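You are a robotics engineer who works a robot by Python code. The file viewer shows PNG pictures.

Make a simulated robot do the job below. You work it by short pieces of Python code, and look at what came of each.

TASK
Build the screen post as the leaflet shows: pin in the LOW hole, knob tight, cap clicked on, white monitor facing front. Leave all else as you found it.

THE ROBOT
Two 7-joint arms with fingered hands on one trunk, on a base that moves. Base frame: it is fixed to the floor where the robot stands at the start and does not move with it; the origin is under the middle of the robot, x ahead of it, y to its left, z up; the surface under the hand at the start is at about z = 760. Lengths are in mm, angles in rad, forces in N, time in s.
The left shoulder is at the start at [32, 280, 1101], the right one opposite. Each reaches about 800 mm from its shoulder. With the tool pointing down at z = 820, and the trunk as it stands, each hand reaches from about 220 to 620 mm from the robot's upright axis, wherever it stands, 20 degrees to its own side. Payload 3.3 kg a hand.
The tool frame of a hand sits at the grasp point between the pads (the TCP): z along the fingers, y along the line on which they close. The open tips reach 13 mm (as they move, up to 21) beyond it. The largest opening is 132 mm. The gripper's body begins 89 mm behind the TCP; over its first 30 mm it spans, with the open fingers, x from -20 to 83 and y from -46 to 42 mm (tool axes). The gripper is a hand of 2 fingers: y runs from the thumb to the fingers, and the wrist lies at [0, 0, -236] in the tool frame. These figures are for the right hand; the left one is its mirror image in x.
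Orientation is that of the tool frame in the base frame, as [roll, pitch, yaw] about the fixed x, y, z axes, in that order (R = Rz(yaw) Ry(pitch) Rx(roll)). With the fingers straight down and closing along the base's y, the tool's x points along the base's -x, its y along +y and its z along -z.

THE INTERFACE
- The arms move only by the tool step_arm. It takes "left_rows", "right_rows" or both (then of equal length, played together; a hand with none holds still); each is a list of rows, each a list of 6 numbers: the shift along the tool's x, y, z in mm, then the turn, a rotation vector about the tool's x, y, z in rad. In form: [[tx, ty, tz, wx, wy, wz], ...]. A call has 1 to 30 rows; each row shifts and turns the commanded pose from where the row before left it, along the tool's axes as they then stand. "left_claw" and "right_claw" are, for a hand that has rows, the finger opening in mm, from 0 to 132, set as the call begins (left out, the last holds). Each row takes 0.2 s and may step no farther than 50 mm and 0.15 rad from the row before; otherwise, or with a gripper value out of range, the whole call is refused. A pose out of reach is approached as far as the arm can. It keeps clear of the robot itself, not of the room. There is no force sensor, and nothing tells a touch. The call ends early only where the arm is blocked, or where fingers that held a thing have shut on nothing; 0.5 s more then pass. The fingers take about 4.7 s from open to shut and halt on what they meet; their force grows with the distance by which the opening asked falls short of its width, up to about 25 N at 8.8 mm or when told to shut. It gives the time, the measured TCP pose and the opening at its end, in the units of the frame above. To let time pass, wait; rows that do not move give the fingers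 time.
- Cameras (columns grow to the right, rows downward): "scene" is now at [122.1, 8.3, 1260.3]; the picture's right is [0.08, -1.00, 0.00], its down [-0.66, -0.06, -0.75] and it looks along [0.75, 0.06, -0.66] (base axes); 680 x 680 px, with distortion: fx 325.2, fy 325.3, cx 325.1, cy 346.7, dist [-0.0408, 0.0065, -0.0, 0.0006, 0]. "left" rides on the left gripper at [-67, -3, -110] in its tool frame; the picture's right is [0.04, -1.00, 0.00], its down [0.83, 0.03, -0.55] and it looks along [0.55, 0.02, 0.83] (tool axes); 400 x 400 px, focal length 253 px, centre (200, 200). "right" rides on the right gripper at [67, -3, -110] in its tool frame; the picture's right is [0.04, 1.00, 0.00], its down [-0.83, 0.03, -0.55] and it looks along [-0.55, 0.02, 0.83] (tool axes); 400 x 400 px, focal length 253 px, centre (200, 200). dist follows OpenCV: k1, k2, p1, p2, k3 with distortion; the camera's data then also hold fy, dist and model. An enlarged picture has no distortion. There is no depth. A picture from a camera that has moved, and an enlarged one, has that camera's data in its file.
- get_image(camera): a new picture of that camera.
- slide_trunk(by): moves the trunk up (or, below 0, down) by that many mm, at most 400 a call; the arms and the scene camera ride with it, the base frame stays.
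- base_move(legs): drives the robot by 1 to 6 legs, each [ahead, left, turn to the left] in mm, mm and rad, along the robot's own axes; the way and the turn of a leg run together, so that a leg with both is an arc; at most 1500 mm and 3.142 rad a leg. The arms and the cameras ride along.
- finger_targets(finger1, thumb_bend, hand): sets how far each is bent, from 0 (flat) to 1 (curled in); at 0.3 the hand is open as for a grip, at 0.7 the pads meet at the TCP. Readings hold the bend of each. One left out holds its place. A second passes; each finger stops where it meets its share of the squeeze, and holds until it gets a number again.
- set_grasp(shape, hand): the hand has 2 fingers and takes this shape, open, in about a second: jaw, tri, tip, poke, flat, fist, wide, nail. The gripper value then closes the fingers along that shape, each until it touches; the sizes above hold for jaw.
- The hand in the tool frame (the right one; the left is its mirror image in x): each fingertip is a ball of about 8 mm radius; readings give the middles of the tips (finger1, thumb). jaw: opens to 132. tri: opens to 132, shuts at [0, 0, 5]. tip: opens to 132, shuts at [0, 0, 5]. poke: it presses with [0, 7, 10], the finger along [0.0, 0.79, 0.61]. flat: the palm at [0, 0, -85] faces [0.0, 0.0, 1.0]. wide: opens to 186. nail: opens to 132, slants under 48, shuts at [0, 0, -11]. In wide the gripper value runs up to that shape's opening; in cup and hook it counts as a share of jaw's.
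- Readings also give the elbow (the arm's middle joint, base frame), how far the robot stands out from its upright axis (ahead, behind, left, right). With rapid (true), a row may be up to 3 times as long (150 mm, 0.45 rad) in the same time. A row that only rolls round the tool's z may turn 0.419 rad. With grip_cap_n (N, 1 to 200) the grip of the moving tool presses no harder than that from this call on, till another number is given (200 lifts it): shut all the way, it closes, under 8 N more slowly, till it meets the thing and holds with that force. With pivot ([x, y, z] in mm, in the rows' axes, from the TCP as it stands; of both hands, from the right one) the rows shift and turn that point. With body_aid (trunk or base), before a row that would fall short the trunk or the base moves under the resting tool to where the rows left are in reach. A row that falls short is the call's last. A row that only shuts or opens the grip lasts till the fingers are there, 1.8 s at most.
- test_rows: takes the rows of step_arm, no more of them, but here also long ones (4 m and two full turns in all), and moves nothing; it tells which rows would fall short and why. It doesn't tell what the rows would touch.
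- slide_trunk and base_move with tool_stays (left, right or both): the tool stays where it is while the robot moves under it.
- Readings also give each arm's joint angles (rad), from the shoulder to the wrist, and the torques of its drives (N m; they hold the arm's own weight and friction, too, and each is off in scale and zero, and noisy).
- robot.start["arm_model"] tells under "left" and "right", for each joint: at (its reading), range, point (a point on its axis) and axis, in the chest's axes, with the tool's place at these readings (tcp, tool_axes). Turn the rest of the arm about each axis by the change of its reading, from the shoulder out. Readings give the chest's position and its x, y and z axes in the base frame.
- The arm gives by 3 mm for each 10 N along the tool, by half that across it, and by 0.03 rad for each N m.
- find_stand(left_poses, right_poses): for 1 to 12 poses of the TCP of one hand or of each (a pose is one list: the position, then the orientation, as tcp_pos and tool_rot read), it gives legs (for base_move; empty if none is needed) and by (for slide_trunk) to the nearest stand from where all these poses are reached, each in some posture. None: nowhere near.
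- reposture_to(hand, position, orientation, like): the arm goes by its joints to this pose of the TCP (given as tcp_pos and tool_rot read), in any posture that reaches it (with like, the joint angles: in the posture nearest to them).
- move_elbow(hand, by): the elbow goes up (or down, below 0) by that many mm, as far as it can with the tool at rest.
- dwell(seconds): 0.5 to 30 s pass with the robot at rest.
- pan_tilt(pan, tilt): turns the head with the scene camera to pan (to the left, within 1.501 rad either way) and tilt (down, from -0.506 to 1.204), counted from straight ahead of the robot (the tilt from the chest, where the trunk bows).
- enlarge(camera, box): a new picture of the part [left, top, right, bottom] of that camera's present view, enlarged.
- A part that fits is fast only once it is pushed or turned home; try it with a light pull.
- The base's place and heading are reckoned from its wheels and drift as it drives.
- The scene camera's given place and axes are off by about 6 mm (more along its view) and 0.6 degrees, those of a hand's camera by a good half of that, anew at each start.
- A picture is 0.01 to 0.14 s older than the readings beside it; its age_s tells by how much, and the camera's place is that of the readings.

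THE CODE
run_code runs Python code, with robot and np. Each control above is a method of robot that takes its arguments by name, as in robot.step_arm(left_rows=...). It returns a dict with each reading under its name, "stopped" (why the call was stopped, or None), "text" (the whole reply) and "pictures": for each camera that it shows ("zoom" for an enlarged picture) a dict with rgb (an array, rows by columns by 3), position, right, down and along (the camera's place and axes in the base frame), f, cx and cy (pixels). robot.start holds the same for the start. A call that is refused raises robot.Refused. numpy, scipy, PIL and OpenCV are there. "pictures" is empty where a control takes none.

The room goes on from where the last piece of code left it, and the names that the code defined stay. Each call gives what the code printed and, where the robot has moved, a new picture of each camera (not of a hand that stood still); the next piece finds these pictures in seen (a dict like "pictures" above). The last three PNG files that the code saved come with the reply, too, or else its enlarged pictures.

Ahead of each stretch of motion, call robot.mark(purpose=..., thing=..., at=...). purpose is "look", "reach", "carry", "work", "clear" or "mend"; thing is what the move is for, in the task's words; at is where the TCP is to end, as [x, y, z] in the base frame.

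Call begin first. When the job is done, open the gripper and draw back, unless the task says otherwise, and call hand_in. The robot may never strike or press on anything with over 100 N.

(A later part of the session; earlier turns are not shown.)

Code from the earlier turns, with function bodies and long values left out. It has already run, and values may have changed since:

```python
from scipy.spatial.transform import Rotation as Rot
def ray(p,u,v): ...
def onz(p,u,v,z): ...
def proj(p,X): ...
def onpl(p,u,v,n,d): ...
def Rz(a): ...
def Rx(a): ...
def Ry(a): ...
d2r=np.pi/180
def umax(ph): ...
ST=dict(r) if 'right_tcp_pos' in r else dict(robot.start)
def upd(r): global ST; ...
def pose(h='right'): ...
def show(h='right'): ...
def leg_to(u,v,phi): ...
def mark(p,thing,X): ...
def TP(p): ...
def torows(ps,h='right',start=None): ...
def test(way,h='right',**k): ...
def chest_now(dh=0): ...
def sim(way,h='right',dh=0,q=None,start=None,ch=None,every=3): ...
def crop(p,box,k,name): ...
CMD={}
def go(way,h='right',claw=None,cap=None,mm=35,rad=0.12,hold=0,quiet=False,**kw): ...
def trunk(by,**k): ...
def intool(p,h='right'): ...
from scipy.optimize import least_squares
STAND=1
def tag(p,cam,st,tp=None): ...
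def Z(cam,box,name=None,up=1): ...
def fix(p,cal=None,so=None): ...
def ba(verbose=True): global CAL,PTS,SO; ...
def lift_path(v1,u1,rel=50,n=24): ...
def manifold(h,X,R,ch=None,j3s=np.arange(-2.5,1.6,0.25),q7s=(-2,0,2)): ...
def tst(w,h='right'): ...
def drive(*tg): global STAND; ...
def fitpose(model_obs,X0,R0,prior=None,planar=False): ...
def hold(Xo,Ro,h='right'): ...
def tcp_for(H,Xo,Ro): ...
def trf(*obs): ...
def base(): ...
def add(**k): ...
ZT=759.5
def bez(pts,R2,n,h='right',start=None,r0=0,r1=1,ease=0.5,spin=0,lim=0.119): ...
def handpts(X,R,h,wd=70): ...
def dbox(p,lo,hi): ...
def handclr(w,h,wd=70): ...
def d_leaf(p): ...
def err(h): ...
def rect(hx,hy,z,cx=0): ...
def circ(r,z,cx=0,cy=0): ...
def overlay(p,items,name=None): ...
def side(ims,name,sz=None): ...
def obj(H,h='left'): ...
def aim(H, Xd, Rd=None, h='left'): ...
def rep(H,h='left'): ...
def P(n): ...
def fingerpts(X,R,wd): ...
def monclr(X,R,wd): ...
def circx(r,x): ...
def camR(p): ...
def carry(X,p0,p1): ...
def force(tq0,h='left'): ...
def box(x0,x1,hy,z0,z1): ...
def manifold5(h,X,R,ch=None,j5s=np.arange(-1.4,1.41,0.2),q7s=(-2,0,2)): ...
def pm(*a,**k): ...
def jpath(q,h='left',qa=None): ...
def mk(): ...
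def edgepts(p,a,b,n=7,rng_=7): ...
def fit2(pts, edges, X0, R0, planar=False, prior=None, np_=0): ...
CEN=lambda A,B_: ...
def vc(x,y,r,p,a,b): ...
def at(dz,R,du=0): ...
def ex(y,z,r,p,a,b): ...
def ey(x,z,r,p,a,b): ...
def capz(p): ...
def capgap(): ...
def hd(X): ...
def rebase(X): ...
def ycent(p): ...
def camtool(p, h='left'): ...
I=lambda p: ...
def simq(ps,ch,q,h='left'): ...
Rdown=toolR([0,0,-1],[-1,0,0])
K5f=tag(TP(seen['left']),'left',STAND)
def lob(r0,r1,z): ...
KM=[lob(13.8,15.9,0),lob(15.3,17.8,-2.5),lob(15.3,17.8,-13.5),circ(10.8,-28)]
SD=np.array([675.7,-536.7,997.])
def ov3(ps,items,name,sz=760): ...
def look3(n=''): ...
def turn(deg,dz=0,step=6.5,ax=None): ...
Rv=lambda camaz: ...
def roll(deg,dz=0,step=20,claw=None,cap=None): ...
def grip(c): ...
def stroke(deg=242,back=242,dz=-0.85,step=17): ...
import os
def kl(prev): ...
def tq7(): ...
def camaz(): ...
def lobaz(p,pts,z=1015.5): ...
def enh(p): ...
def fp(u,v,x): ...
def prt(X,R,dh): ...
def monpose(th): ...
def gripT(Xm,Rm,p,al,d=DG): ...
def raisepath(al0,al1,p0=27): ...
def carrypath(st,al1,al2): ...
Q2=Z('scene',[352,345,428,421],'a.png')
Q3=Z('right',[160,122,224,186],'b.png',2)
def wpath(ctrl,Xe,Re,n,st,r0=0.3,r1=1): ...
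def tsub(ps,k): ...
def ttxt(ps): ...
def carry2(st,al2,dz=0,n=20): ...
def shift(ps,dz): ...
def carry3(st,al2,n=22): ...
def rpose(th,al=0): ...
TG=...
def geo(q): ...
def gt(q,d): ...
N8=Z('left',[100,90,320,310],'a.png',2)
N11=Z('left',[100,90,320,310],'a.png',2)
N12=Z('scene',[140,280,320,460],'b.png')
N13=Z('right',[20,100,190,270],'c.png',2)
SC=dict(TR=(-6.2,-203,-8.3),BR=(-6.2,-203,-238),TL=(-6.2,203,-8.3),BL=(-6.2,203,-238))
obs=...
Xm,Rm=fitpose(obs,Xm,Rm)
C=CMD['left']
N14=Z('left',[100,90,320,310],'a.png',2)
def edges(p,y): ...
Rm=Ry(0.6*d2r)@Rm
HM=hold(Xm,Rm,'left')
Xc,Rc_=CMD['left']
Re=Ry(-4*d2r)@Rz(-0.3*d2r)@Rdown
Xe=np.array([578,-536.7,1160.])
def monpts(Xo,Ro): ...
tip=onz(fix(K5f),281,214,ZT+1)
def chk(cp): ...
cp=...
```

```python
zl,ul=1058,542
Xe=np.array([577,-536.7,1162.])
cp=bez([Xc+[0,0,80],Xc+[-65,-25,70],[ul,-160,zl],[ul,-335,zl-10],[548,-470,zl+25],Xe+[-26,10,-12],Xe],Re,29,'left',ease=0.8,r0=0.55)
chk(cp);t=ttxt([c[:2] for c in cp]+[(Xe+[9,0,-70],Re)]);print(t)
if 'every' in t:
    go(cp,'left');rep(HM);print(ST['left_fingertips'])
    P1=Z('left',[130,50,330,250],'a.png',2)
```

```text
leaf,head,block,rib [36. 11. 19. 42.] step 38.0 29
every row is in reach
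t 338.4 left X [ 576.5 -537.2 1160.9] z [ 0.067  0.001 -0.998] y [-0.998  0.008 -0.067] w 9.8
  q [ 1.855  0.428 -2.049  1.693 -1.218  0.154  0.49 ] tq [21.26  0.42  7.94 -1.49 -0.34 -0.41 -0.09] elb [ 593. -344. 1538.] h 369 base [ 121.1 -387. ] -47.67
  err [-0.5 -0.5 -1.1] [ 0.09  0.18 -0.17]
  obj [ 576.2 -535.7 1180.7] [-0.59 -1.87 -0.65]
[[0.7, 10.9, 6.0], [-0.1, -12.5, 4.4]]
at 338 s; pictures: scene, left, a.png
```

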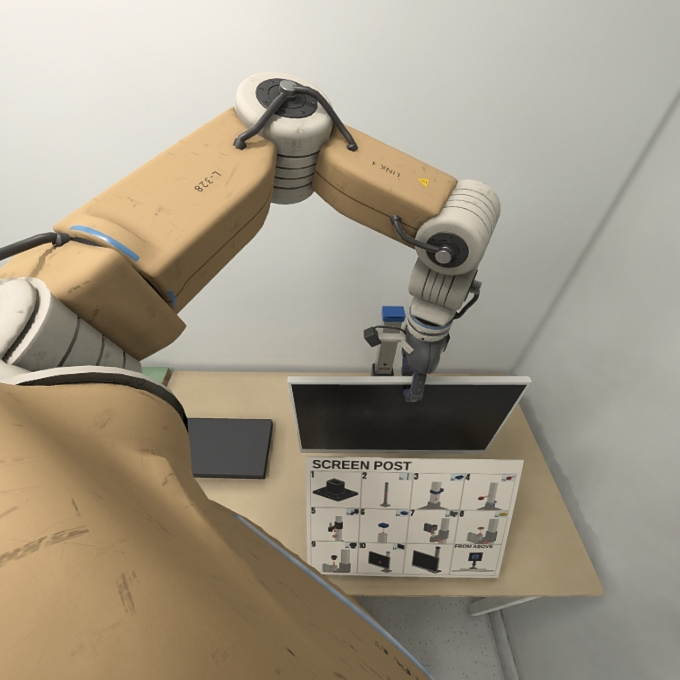

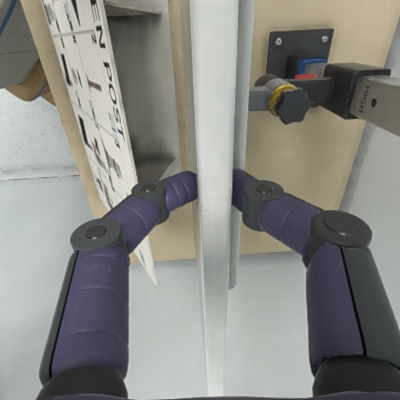

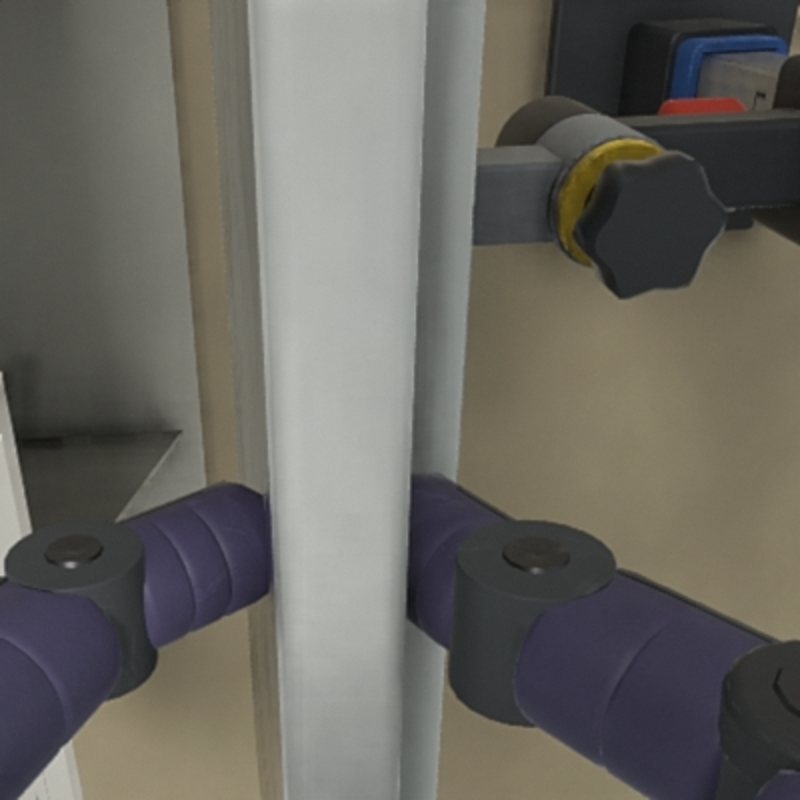

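```python
P2=Z('scene',[275,285,545,555],'a.png')
P3=Z('right',[60,60,330,330],'b.png',3)
```

```text
at 338 s; pictures: a.png, b.png
```

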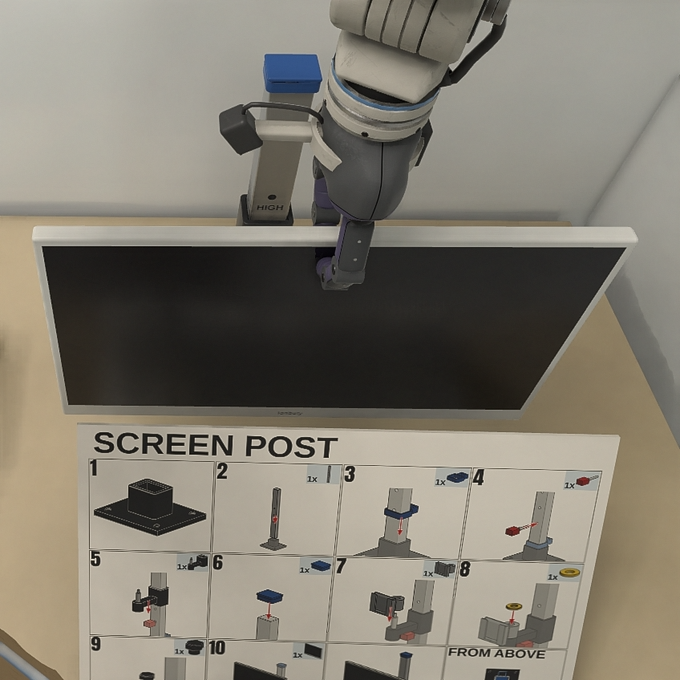

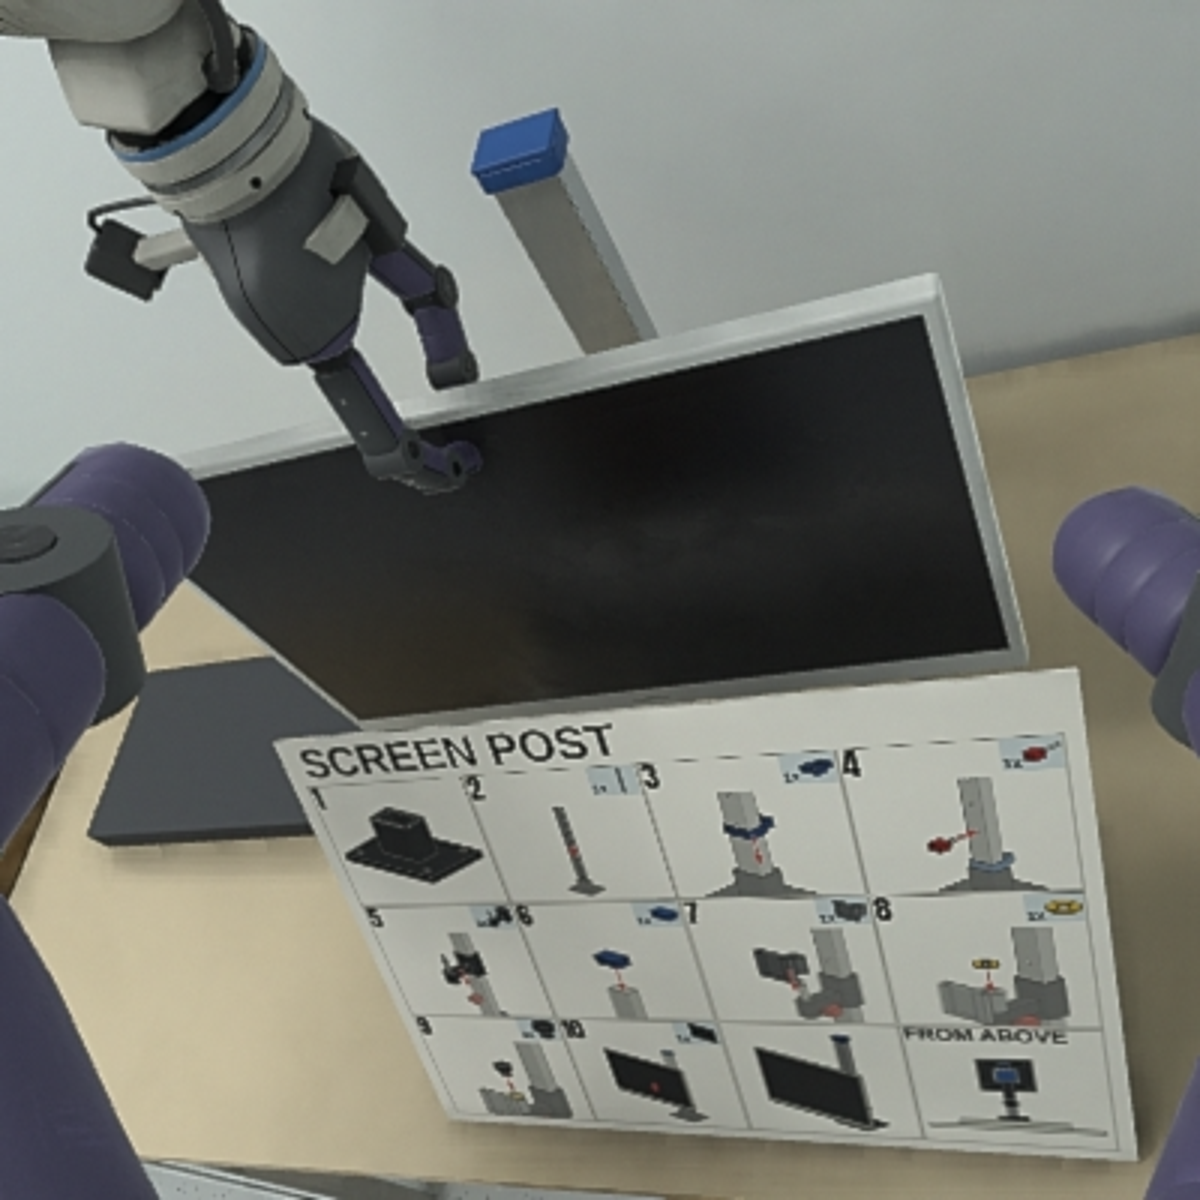

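```python
from scipy.ndimage import map_coordinates, gaussian_filter
obs=[(SC['TL'],P2,41,246),(SC['TR'],P2,625,248),(SC['BL'],P2,68,405),(SC['BR'],P2,521,410),(SC['TR'],P3,922,316),(SC['BR'],P3,1008,647),(SC['BL'],P3,361,721)]
Xm,Rm=fitpose(obs,*obj(HM))
def zq(cam,box):
    p=Z(cam,box,'t.png');os.remove('t.png');return p
def edgeobs(p,Xo,Ro,segs,rng=10):
    q=fix(p);g=gaussian_filter(np.asarray(p['rgb']).astype(float).mean(2),0.7);n=g.shape[0];out=[]
    for k,(A,B_) in enumerate(segs):
        uv=proj(q,Xo+np.linspace(A,B_,120)[2:-2]@Ro.T);d=uv[-1]-uv[0];d/=np.linalg.norm(d);nn=np.array([-d[1],d[0]])
        c=proj(q,Xo+Ro@np.array([-6,0,-120.]))
        if nn@(c-uv[0])>0:nn=-nn
        for x in uv:
            if x.min()<rng+2 or x.max()>n-rng-3:continue
            s_=np.arange(-rng,rng+.01,.25);pr=map_coordinates(g,[x[1]+s_*nn[1],x[0]+s_*nn[0]],order=1);gr=np.gradient(pr);i=int(gr.argmax())
            if i<8 or i>len(s_)-9 or pr[i+8]-pr[i-8]<35:continue
            w_=np.maximum(gr[i-6:i+7],0);out.append((k,q['position'],ray(q,*(x+nn*(w_@s_[i-6:i+7])/w_.sum()))[1]))
    return out
def scsegs(d): 
    hw,zt,zb=d;c=[(-6.2,hw,zt),(-6.2,-hw,zt),(-6.2,-hw,zb),(-6.2,hw,zb)];return [(np.array(c[i]),np.array(c[(i+1)%4])) for i in range(4)]
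DIM=np.array([203,-8.3,-238.])
def fitscreen(ps,X0,R0,free=False,rng=12):
    E=sum([edgeobs(p,X0,R0,scsegs(DIM),rng) for p in ps],[]);K=np.array([e[0] for e in E]);O=np.array([e[1] for e in E]);D=np.array([e[2] for e in E])
    def res(x):
        X=X0+x[:3];R=Rot.from_rotvec(x[3:6]).as_matrix()@R0;S=scsegs(DIM+[x[6],0,x[7]]);A=np.array([X+R@s_[0] for s_ in S])[K];Bv=np.array([R@(s_[1]-s_[0]) for s_ in S])[K]
        n=np.cross(D,Bv);n/=np.linalg.norm(n,axis=1)[:,None];return np.r_[(n*(A-O)).sum(1),x[6:]*(0.01 if free else 100)]
    o=least_squares(res,np.zeros(8),x_scale=[1,1,1,.01,.01,.01,1,1],loss='soft_l1',f_scale=0.3);x=o.x;X=X0+x[:3];R=Rot.from_rotvec(x[3:6]).as_matrix()@R0
    print('n',len(E),'med %.2f'%np.median(np.abs(o.fun)),X.round(1),Rot.from_matrix(R).as_euler('xyz',degrees=True).round(2),x[6:].round(1),'tongue tip',(X+R@[36.4,0,-160]).round(1));return X,R,x[6:]
def corners(dy=0,dr=0):
    return [zq('scene',b) for b in ([275,365+dy,375,465+dy],[440,365+dy,540,465+dy])],[zq('right',b) for b in ([205,112+dr,315,222+dr],[95,140+dr,195,240+dr])]
cs,cr=corners()
for ps,fr in ((cs,False),(cr,False),(cs+cr,False),(cs+cr,True)): o=fitscreen(ps,Xm,Rm,fr)
side([I(p) for p in cs+cr],'a.png',500)
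```

```text
fit [ 577.6 -535.6 1180.6] rpy [-1.54  1.   -0.89] res [ 0.7  0.7 -0.5  0.1  1.  -0.2 -0.3 -0.1 -0.7 -0.5  0.5  0.7 -0.9 -0.5]
n 384 med 0.09 [ 576.7 -536.1 1183.1] [-1.22  1.05 -0.65] [-0. -0.] tongue tip [ 610.1 -539.9 1022.5]
n 386 med 0.06 [ 576.5 -536.8 1181.6] [-1.47  1.02 -0.83] [-0. -0.] tongue tip [ 610.  -541.4 1021. ]
n 770 med 0.24 [ 578.2 -536.2 1180.3] [-1.34  1.17 -0.74] [ 0.5 -0. ] tongue tip [ 611.3 -540.4 1019.6]
n 770 med 0.09 [ 577.5 -536.2 1181.3] [-1.32  0.76 -0.72] [ 0.7 -2.7] tongue tip [ 611.7 -540.3 1020.9]
at 338 s; pictures: a.png
```

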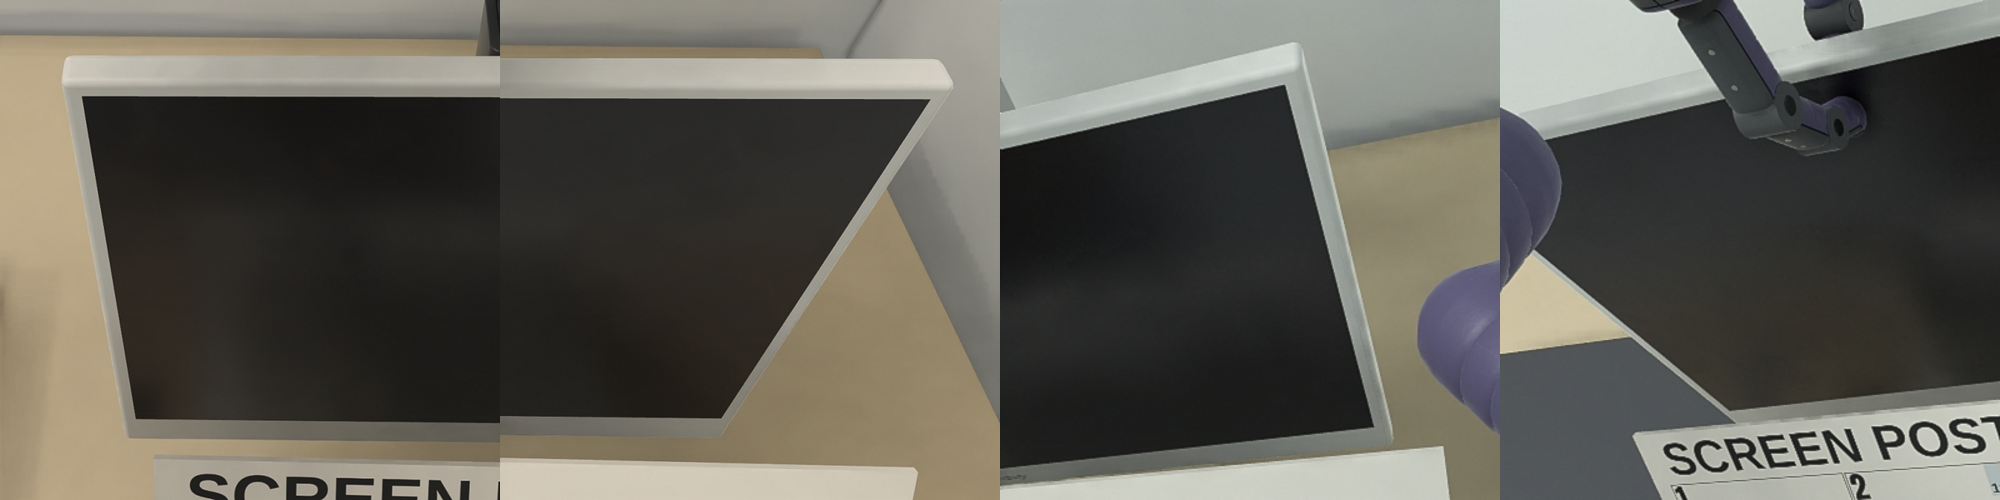

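```python
Xm,Rm,dd=o;DIM=DIM+[dd[0],0,dd[1]]
SL={}
for n,a,b in (('bL',(260,328),(82,463)),('bR',(577,335),(440,390)),('fL',(260,376),(75,516)),('fR',(586,381),(444,446)),('dL',(232,523),(218,701)),('dR',(536,529),(554,649)),('stopL',(303,511),(276,677)),('stopR',(472,515),(468,646)),('sFR',(414,540),(526,756))):
    SL[n],e=trf((Q2,*a),(Q3,*b));print(n,SL[n].round(1),e)
for n,p,uv in (('hH',P2,(272,197)),('leafTL',P2,(78,424)),('leafTL',P3,(274,741))):
    q=fix(p);print(n,((proj(q,PTS[n])-uv)*np.linalg.norm(PTS[n]-q['position'])/q['f']).round(1))
P4=Z('left',[215,20,345,150],'a.png',2)
P5=Z('left',[170,180,300,310],'b.png',2)
it=[(Xm,Rm,[[(x,210,z),(x,-210,z)] for x,z in ((-6,-1),(6,-1),(-6,-259),(27,-67))],'red'),(np.array([SD[0],SD[1],1015.5]),Rz(7*d2r),KM[:2],'cyan')]
side([overlay(P4,it),overlay(P5,it)],'a.png');os.remove('b.png')
```

```text
bL [ 630.5 -501.2 1004.7] [0.5, 0.5]
bR [ 630.2 -572.7 1004.1] [0.2, 0.2]
fL [ 619.5 -500.4 1002.1] [0.1, 0.1]
fR [ 619.6 -573.4 1001. ] [0.1, 0.1]
dL [ 620.6 -500.7  943.6] [0.1, 0.1]
dR [ 618.5 -572.4  944.6] [0.3, 0.3]
stopL [ 619.3 -516.5  949.8] [0.4, 0.4]
stopR [ 619.2 -556.6  949. ] [0.4, 0.4]
sFR [ 632.8 -550.5  907.3] [6.9, 6.9]
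hH [-0.6 -1.9]
leafTL [-1.1 -0.2]
leafTL [-2.1 -0. ]
at 338 s; pictures: a.png
```

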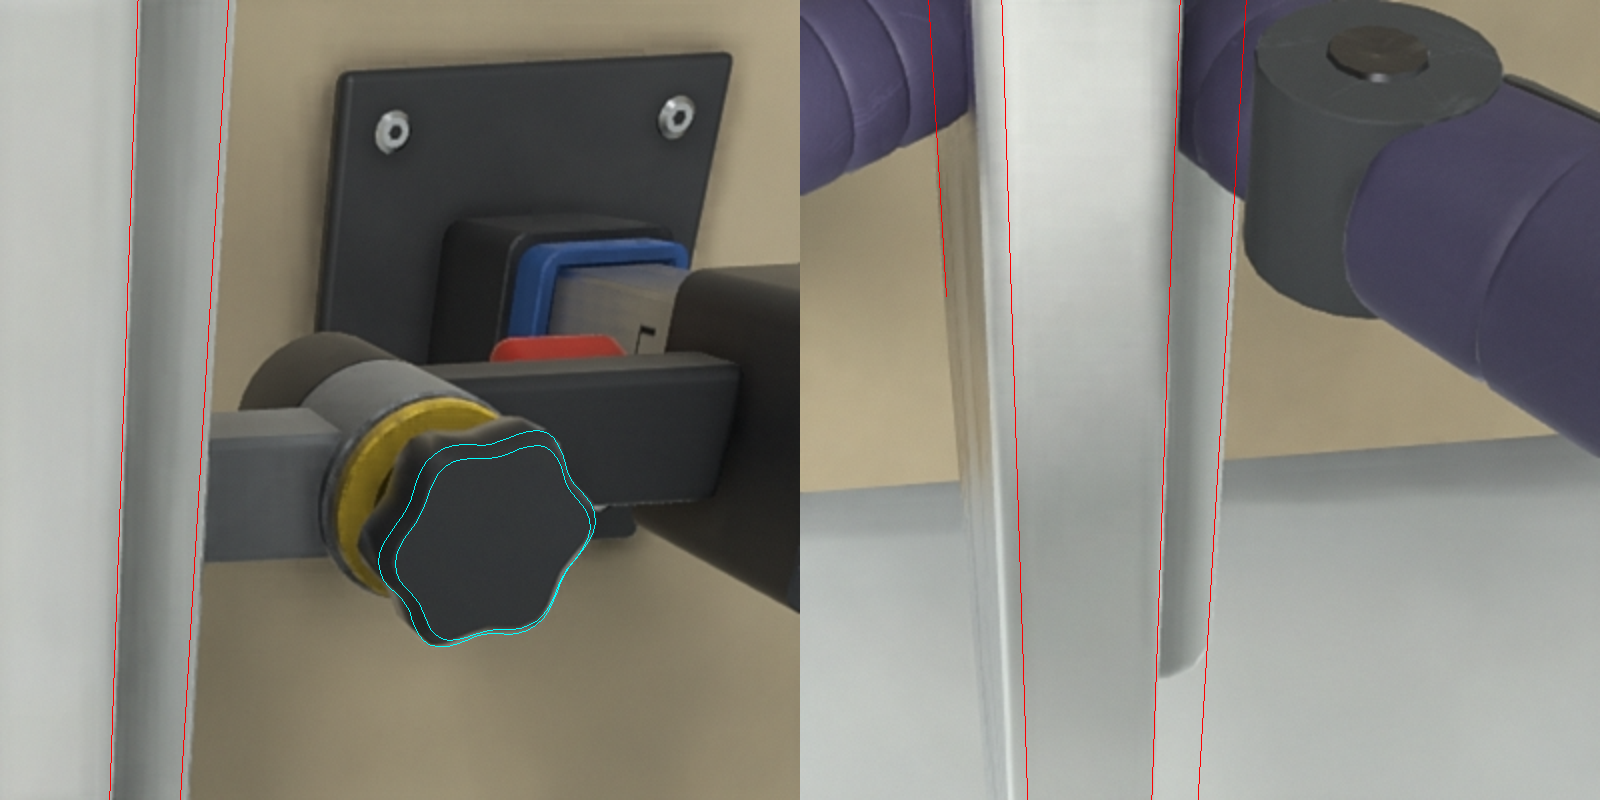

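```python
Xc,Rc_=CMD['left']
Rn_=Rz(0.4*d2r)@Rx(1.4*d2r)@Ry(-2.2*d2r)@Rc_
w=bez([Xc+[10.3,0.3,-7.5]],Rn_,4,'left',ease=0.7)
print(ttxt([c[:2] for c in w]+[(w[-1][0]+[0,0,-70],Rn_)]))
go(w,'left')
def meas(guess,dy=0,dr=0):
    global cs,cr
    cs,cr=corners(dy,dr);X_,R_,_=fitscreen(cs+cr,*guess,rng=22);X_,R_,_=fitscreen(cs+cr,X_,R_,rng=8);return X_,R_
Xm,Rm=meas((Xm+[9.8,0,-7.5],Rot.from_euler('xyz',[-0.6,0.2,-0.4],degrees=True).as_matrix()))
def lview():
    a=Z('left',[200,20,340,160],'a.png',2);b=Z('left',[170,180,310,320],'b.png',2)
    it=[(Xm,Rm,[[(x,210,z),(x,-210,z)] for x,z in ((6,-1),(-6,-259),(27,-67))],'red'),(np.array([SD[0],SD[1],1015.5]),Rz(7*d2r),KM[:2],'cyan')]
    side([overlay(a,it),overlay(b,it)],'a.png');os.remove('b.png');return a,b
P6,P7=lview();tqh=np.array(ST['left_joint torques'])
```

```text
every row is in reach
t 339.6 left X [ 586.6 -536.5 1153.2] z [ 0.107  0.025 -0.994] y [-0.994  0.004 -0.107] w 9.8
  q [ 1.838  0.393 -2.072  1.649 -1.229  0.129  0.485] tq [20.93 -0.65  7.09 -1.99 -0.51 -0.55 -0.03] elb [ 588. -358. 1531.] h 369 base [ 121.1 -386.9] -47.67
  err [-0.7 -0.1 -1.3] [ 0.    0.03 -0.17]
n 653 med 0.10 [ 587.1 -537.6 1172.4] [ 2.18 -0.38 -0.46] [ 0. -0.] tongue tip [ 624.6 -531.8 1012.8]
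n 769 med 0.09 [ 587.1 -537.6 1172.5] [ 2.2  -0.36 -0.46] [0. 0.] tongue tip [ 624.6 -531.7 1012.8]
at 340 s; pictures: scene, left, a.png
```

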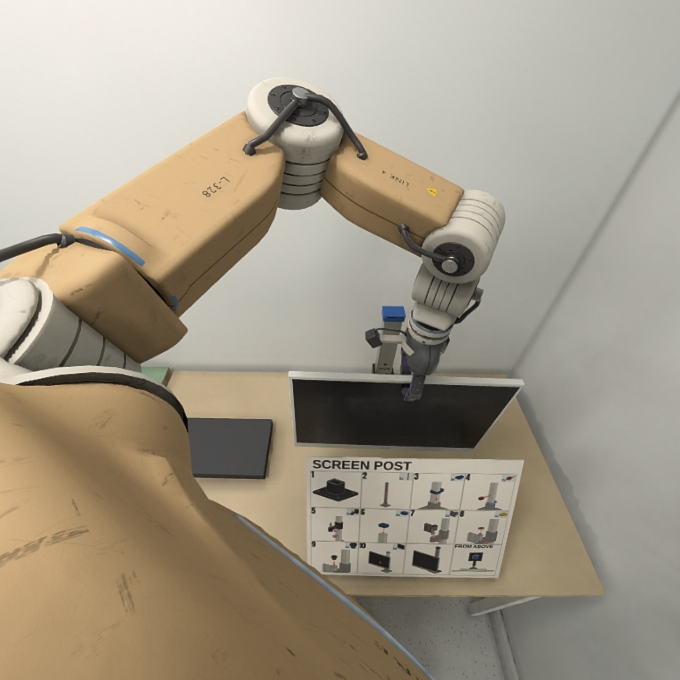

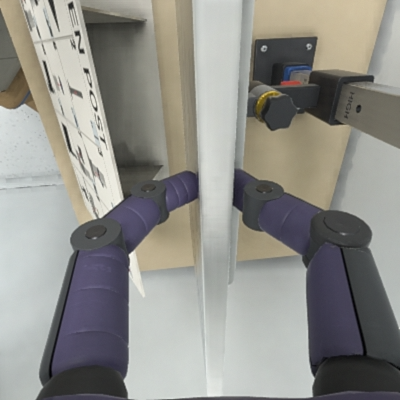

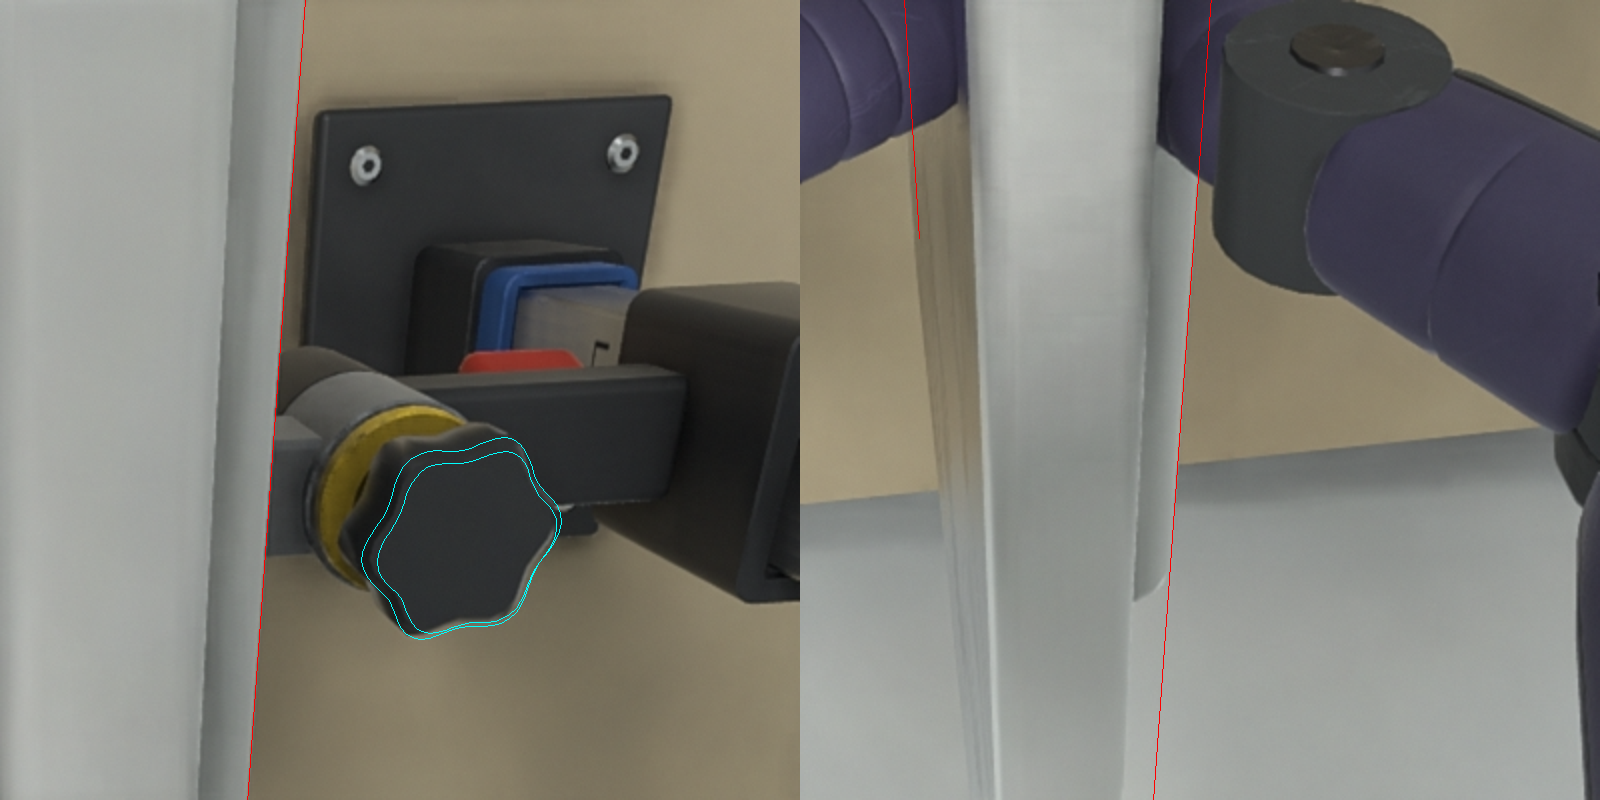

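```python
C=CMD['left']
for s_ in (2.0,0.5):
    r=upd(robot.dwell(seconds=s_));print(ST.get('time'),pose('left')[0])
    Xm,Rm=meas((Xm,Rot.from_euler('xyz',[0.5,-0.2,-0.4],degrees=True).as_matrix()))
CMD['left']=C
```

```text
341.6 [ 586.48  -536.564 1153.2  ]
n 757 med 0.08 [ 587.1 -536.7 1172.6] [ 0.05 -0.25 -0.36] [-0.  0.] tongue tip [ 624.2 -536.8 1012.8]
n 773 med 0.07 [ 587.1 -536.7 1172.6] [ 0.04 -0.26 -0.36] [-0.  0.] tongue tip [ 624.2 -536.8 1012.8]
342.1 [ 586.383 -536.541 1153.2  ]
n 758 med 0.09 [ 587.  -537.1 1172.6] [ 0.62 -0.23 -0.49] [ 0. -0.] tongue tip [ 624.1 -535.6 1012.7]
n 772 med 0.08 [ 587.  -537.  1172.6] [ 0.62 -0.23 -0.49] [0. 0.] tongue tip [ 624.1 -535.6 1012.7]
at 342 s; pictures: scene, 613_zoom.png, 614_zoom.png, 615_zoom.png
```

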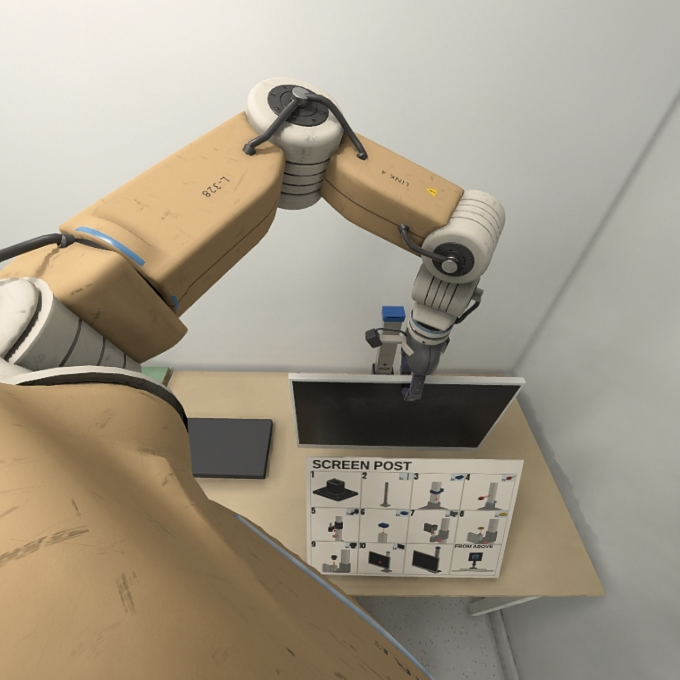

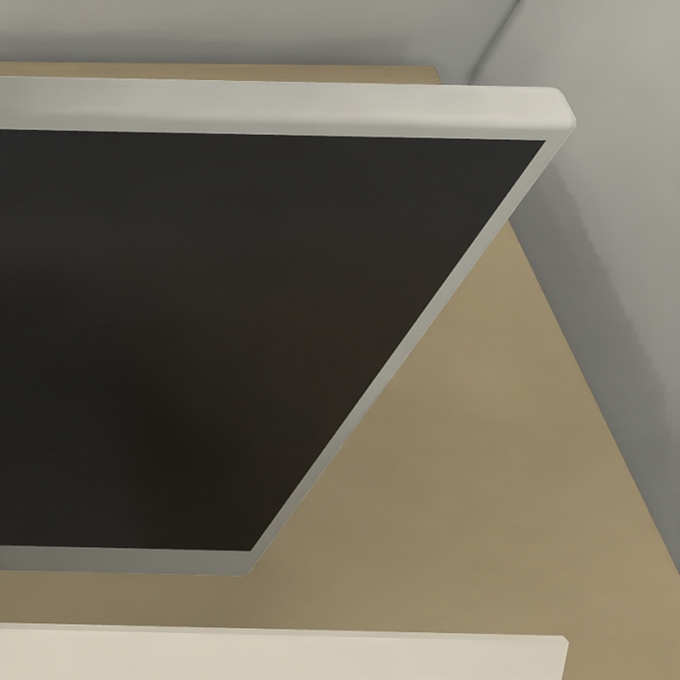

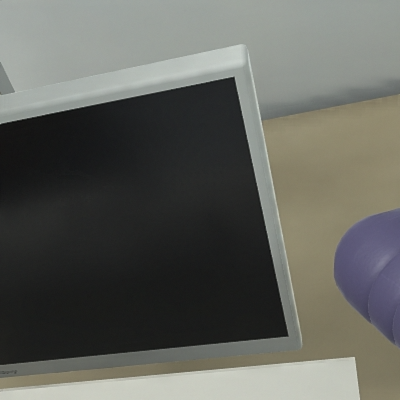

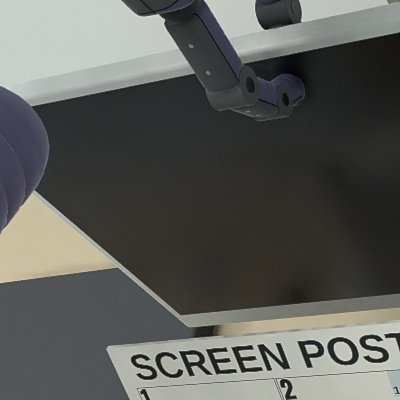

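```python
Xc,Rc_=CMD['left'];tqh=np.array(ST['left_joint torques'])
go([(Xc+[0.2,-0.3,-24],Rc_,4)],'left');print(force(tqh))
Xm,Rm=meas((Xm+[0,0,-23],Rot.from_euler('xyz',[0.3,-0.2,-0.4],degrees=True).as_matrix()),8,6)
P6,P7=lview()
```

```text
t 344.1 left X [ 587.6 -536.6 1128.8] z [ 0.106  0.027 -0.994] y [-0.994  0.004 -0.106] w 9.8
  q [ 1.78   0.382 -2.089  1.621 -1.194  0.086  0.475] tq [21.82  0.23  6.93 -1.95 -0.44 -0.48 -0.09] elb [ 592. -360. 1517.] h 369 base [ 121.1 -386.9] -47.67
  err [ 0.1  0.1 -1.7] [ 0.11  0.09 -0.17]
[ 0.2 -0.  -0.7]
n 766 med 0.10 [ 587.3 -537.1 1148.1] [ 1.01  0.02 -0.29] [ 0. -0.] tongue tip [ 623.7 -534.5  988.1]
n 726 med 0.08 [ 587.1 -537.1 1148.4] [ 0.99 -0.08 -0.27] [0. 0.] tongue tip [ 623.7 -534.5  988.4]
at 344 s; pictures: scene, left, a.png
```

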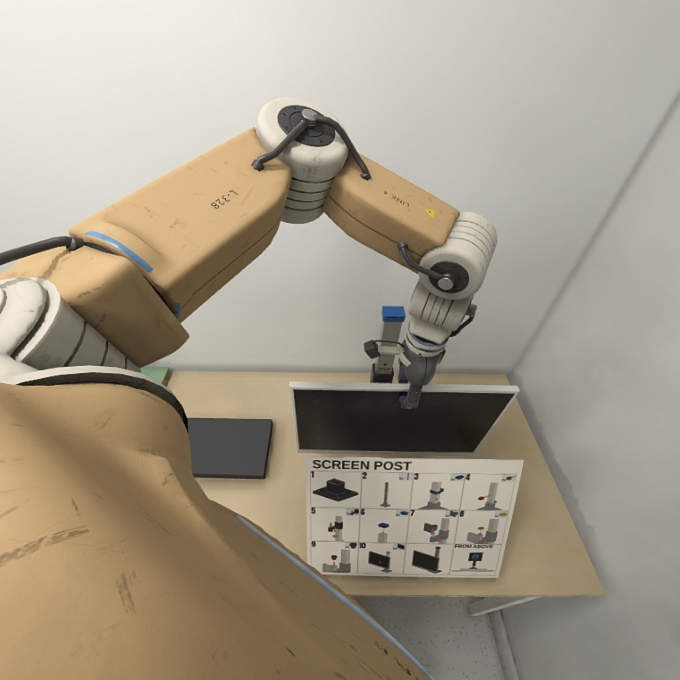

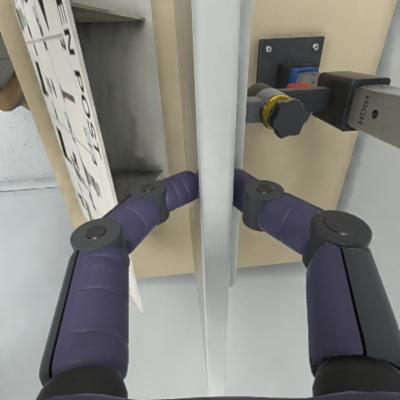

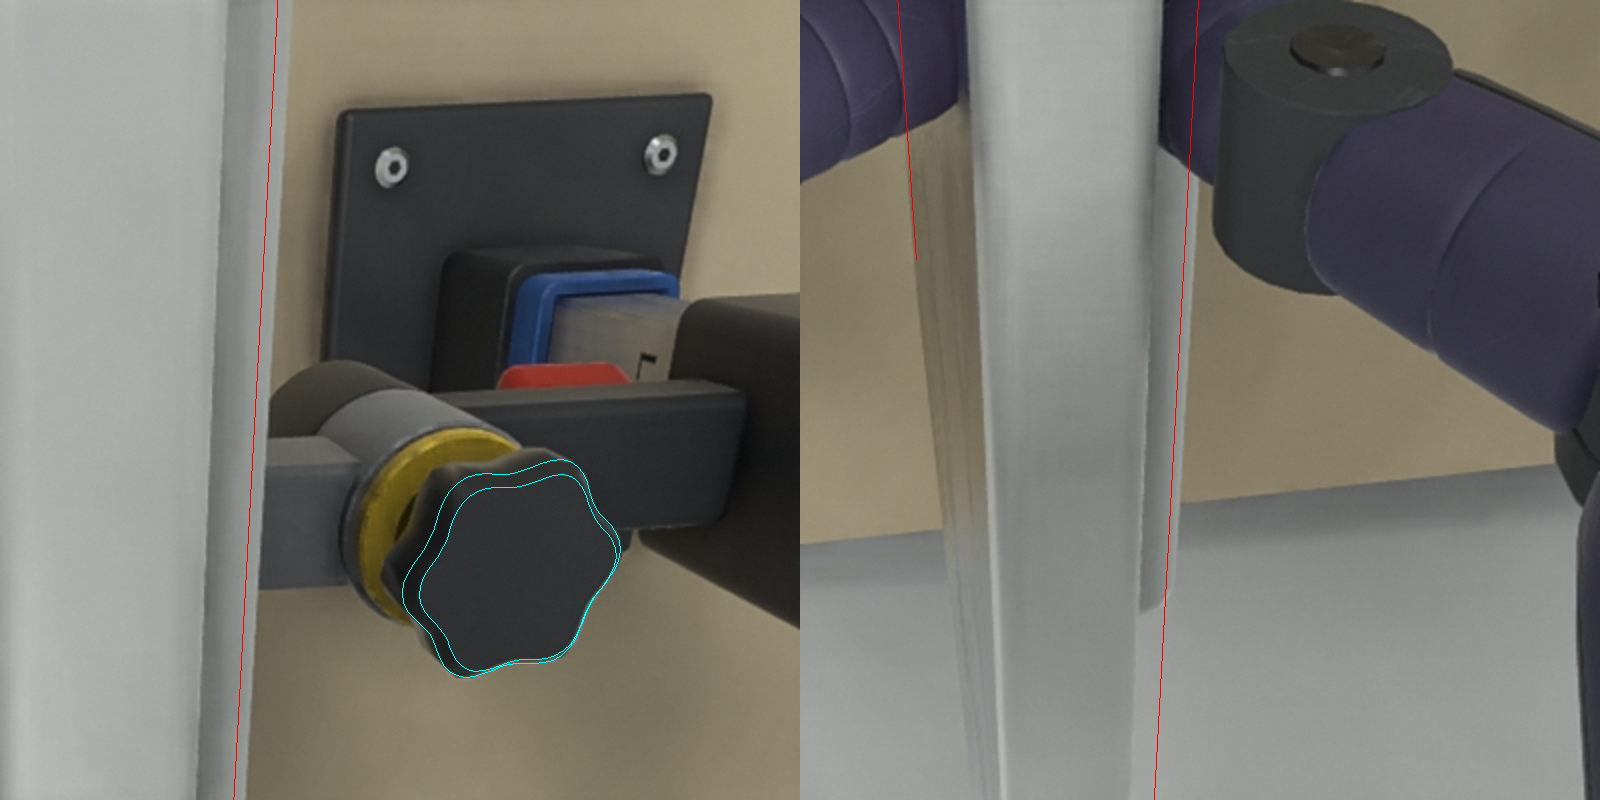

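```python
Xc,Rc_=CMD['left']
Rn_=Rx(-0.7*d2r)@Rc_
go([(Xc+[0,-0.7,-6],Rn_,3),(Xc+[0,-0.5,-34],Rn_,5),(Xc+[0,-0.3,-43],Rn_,3)],'left');print(force(tqh))
Xm,Rm=meas((Xm+[0,0,-38],Rot.from_euler('xyz',[0.3,-0.2,-0.4],degrees=True).as_matrix()),18,14)
P6,P7=lview()
```

```text
t 347.2 left X [ 584.7 -538.3 1088.3] z [ 0.11   0.017 -0.994] y [-0.994  0.001 -0.11 ] w 9.8
  q [ 1.693  0.36  -2.14   1.566 -1.108  0.021  0.457] tq [19.51  1.19  5.26 -1.43 -0.79 -1.17 -0.05] elb [ 588. -365. 1492.] h 372 base [ 121.1 -387. ] -47.67
  err [-2.8 -1.3  0.8] [ 0.24 -0.14 -0.06]
[ 3.2  0.2 -7.6]
n 719 med 0.17 [ 585.6 -537.  1110.2] [ 0.06 -1.16 -0.39] [-0.  0.] tongue tip [ 625.2 -537.1  951. ]
n 709 med 0.16 [ 585.6 -537.  1110.2] [ 0.06 -1.17 -0.41] [-0.  0.] tongue tip [ 625.2 -537.1  951. ]
at 347 s; pictures: scene, left, a.png
```

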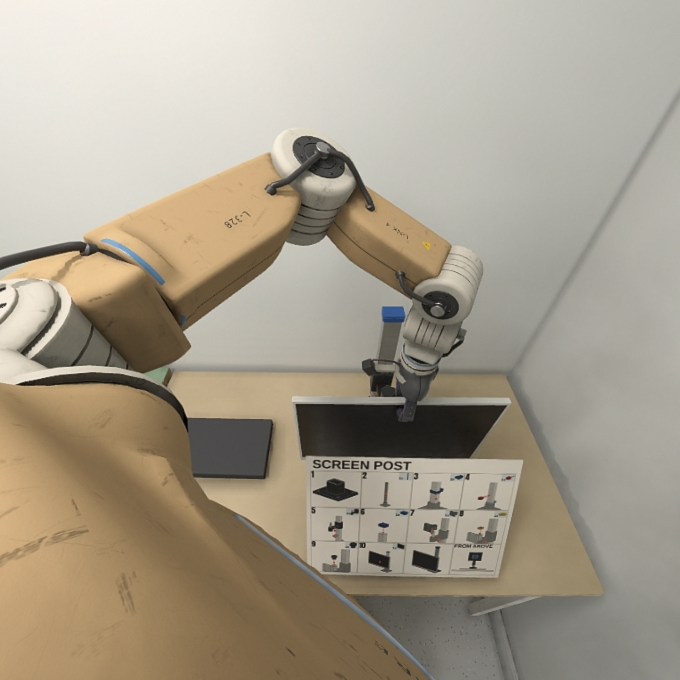

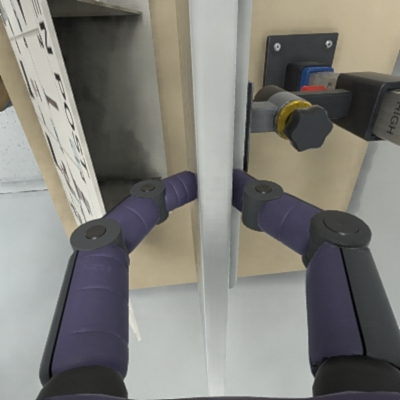

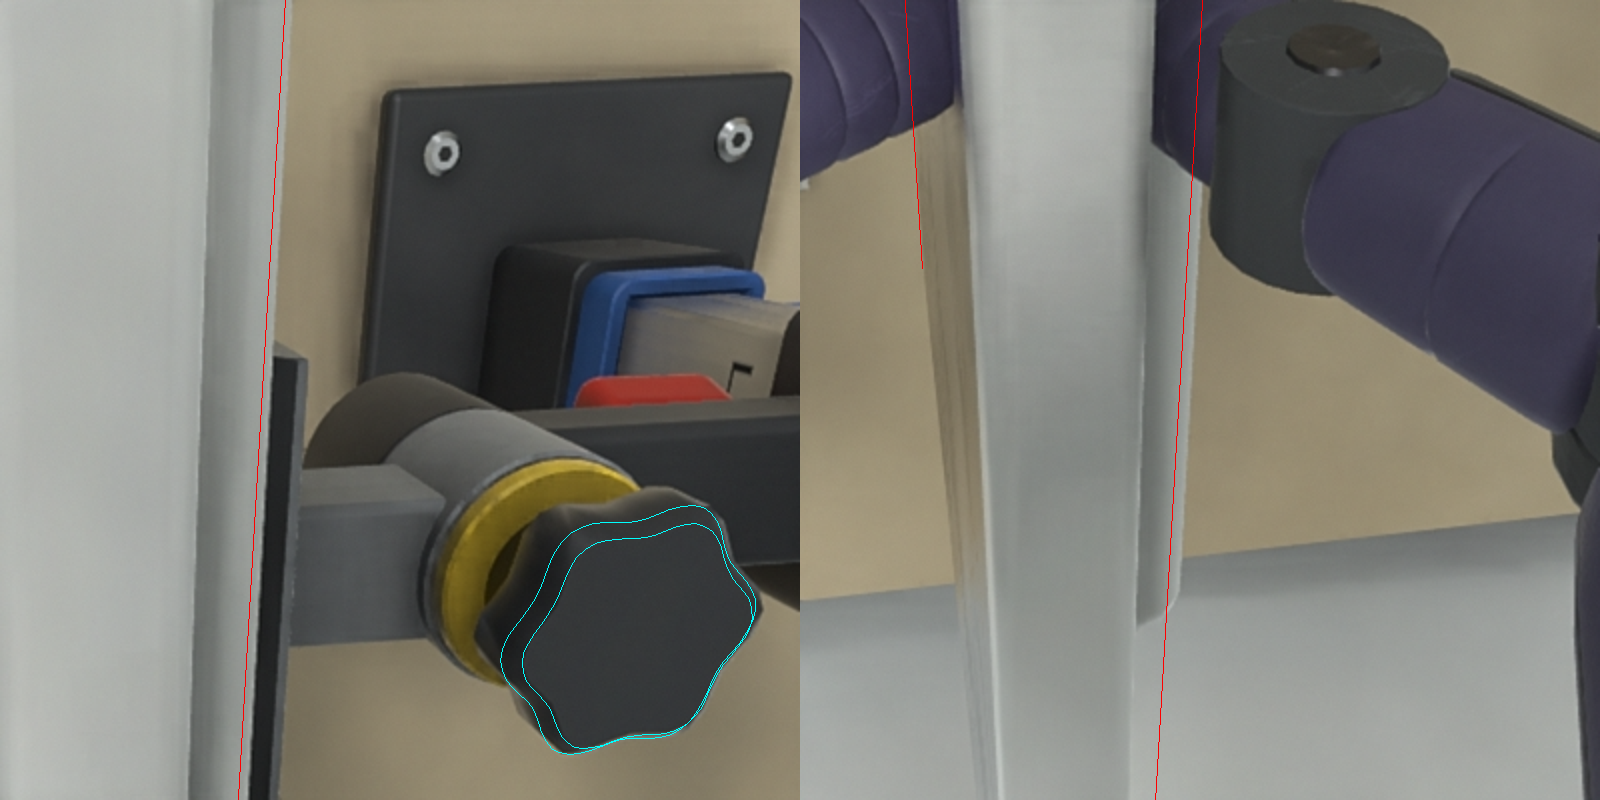

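```python
Xc,Rc_=CMD['left']
mark('work','white monitor',Xc+[-2,0,-10])
go([(Xc+[-2,0,-10],Rc_,3.4)],'left');print(force(tqh))
Xm,Rm=meas((Xm,Rm),18,14)
P8,P9=lview()
```

```text
t 348.2 left X [ 582.3 -538.7 1085.5] z [ 0.114  0.014 -0.993] y [-0.993  0.003 -0.114] w 11.7
  q [ 1.679  0.353 -2.14   1.552 -1.101  0.016  0.454] tq [14.19  2.02  2.04 -2.22 -0.59 -1.28 -0.15] elb [ 587. -369. 1489.] h 371 base [ 121.1 -386.9] -47.67
  err [-3.2 -1.7  8. ] [ 0.07 -0.37 -0.18]
[  5.9  -0.6 -23.6]
n 762 med 0.50 [ 578.9 -539.  1110. ] [ 0.65 -3.21  0.25] [-0.3  0. ] tongue tip [ 624.2 -536.9  952.3]
n 698 med 0.36 [ 579.8 -538.9 1108.3] [ 0.67 -2.8   0.22] [-0.3  0. ] tongue tip [ 623.9 -536.9  950.3]
at 348 s; pictures: scene, left, a.png
```

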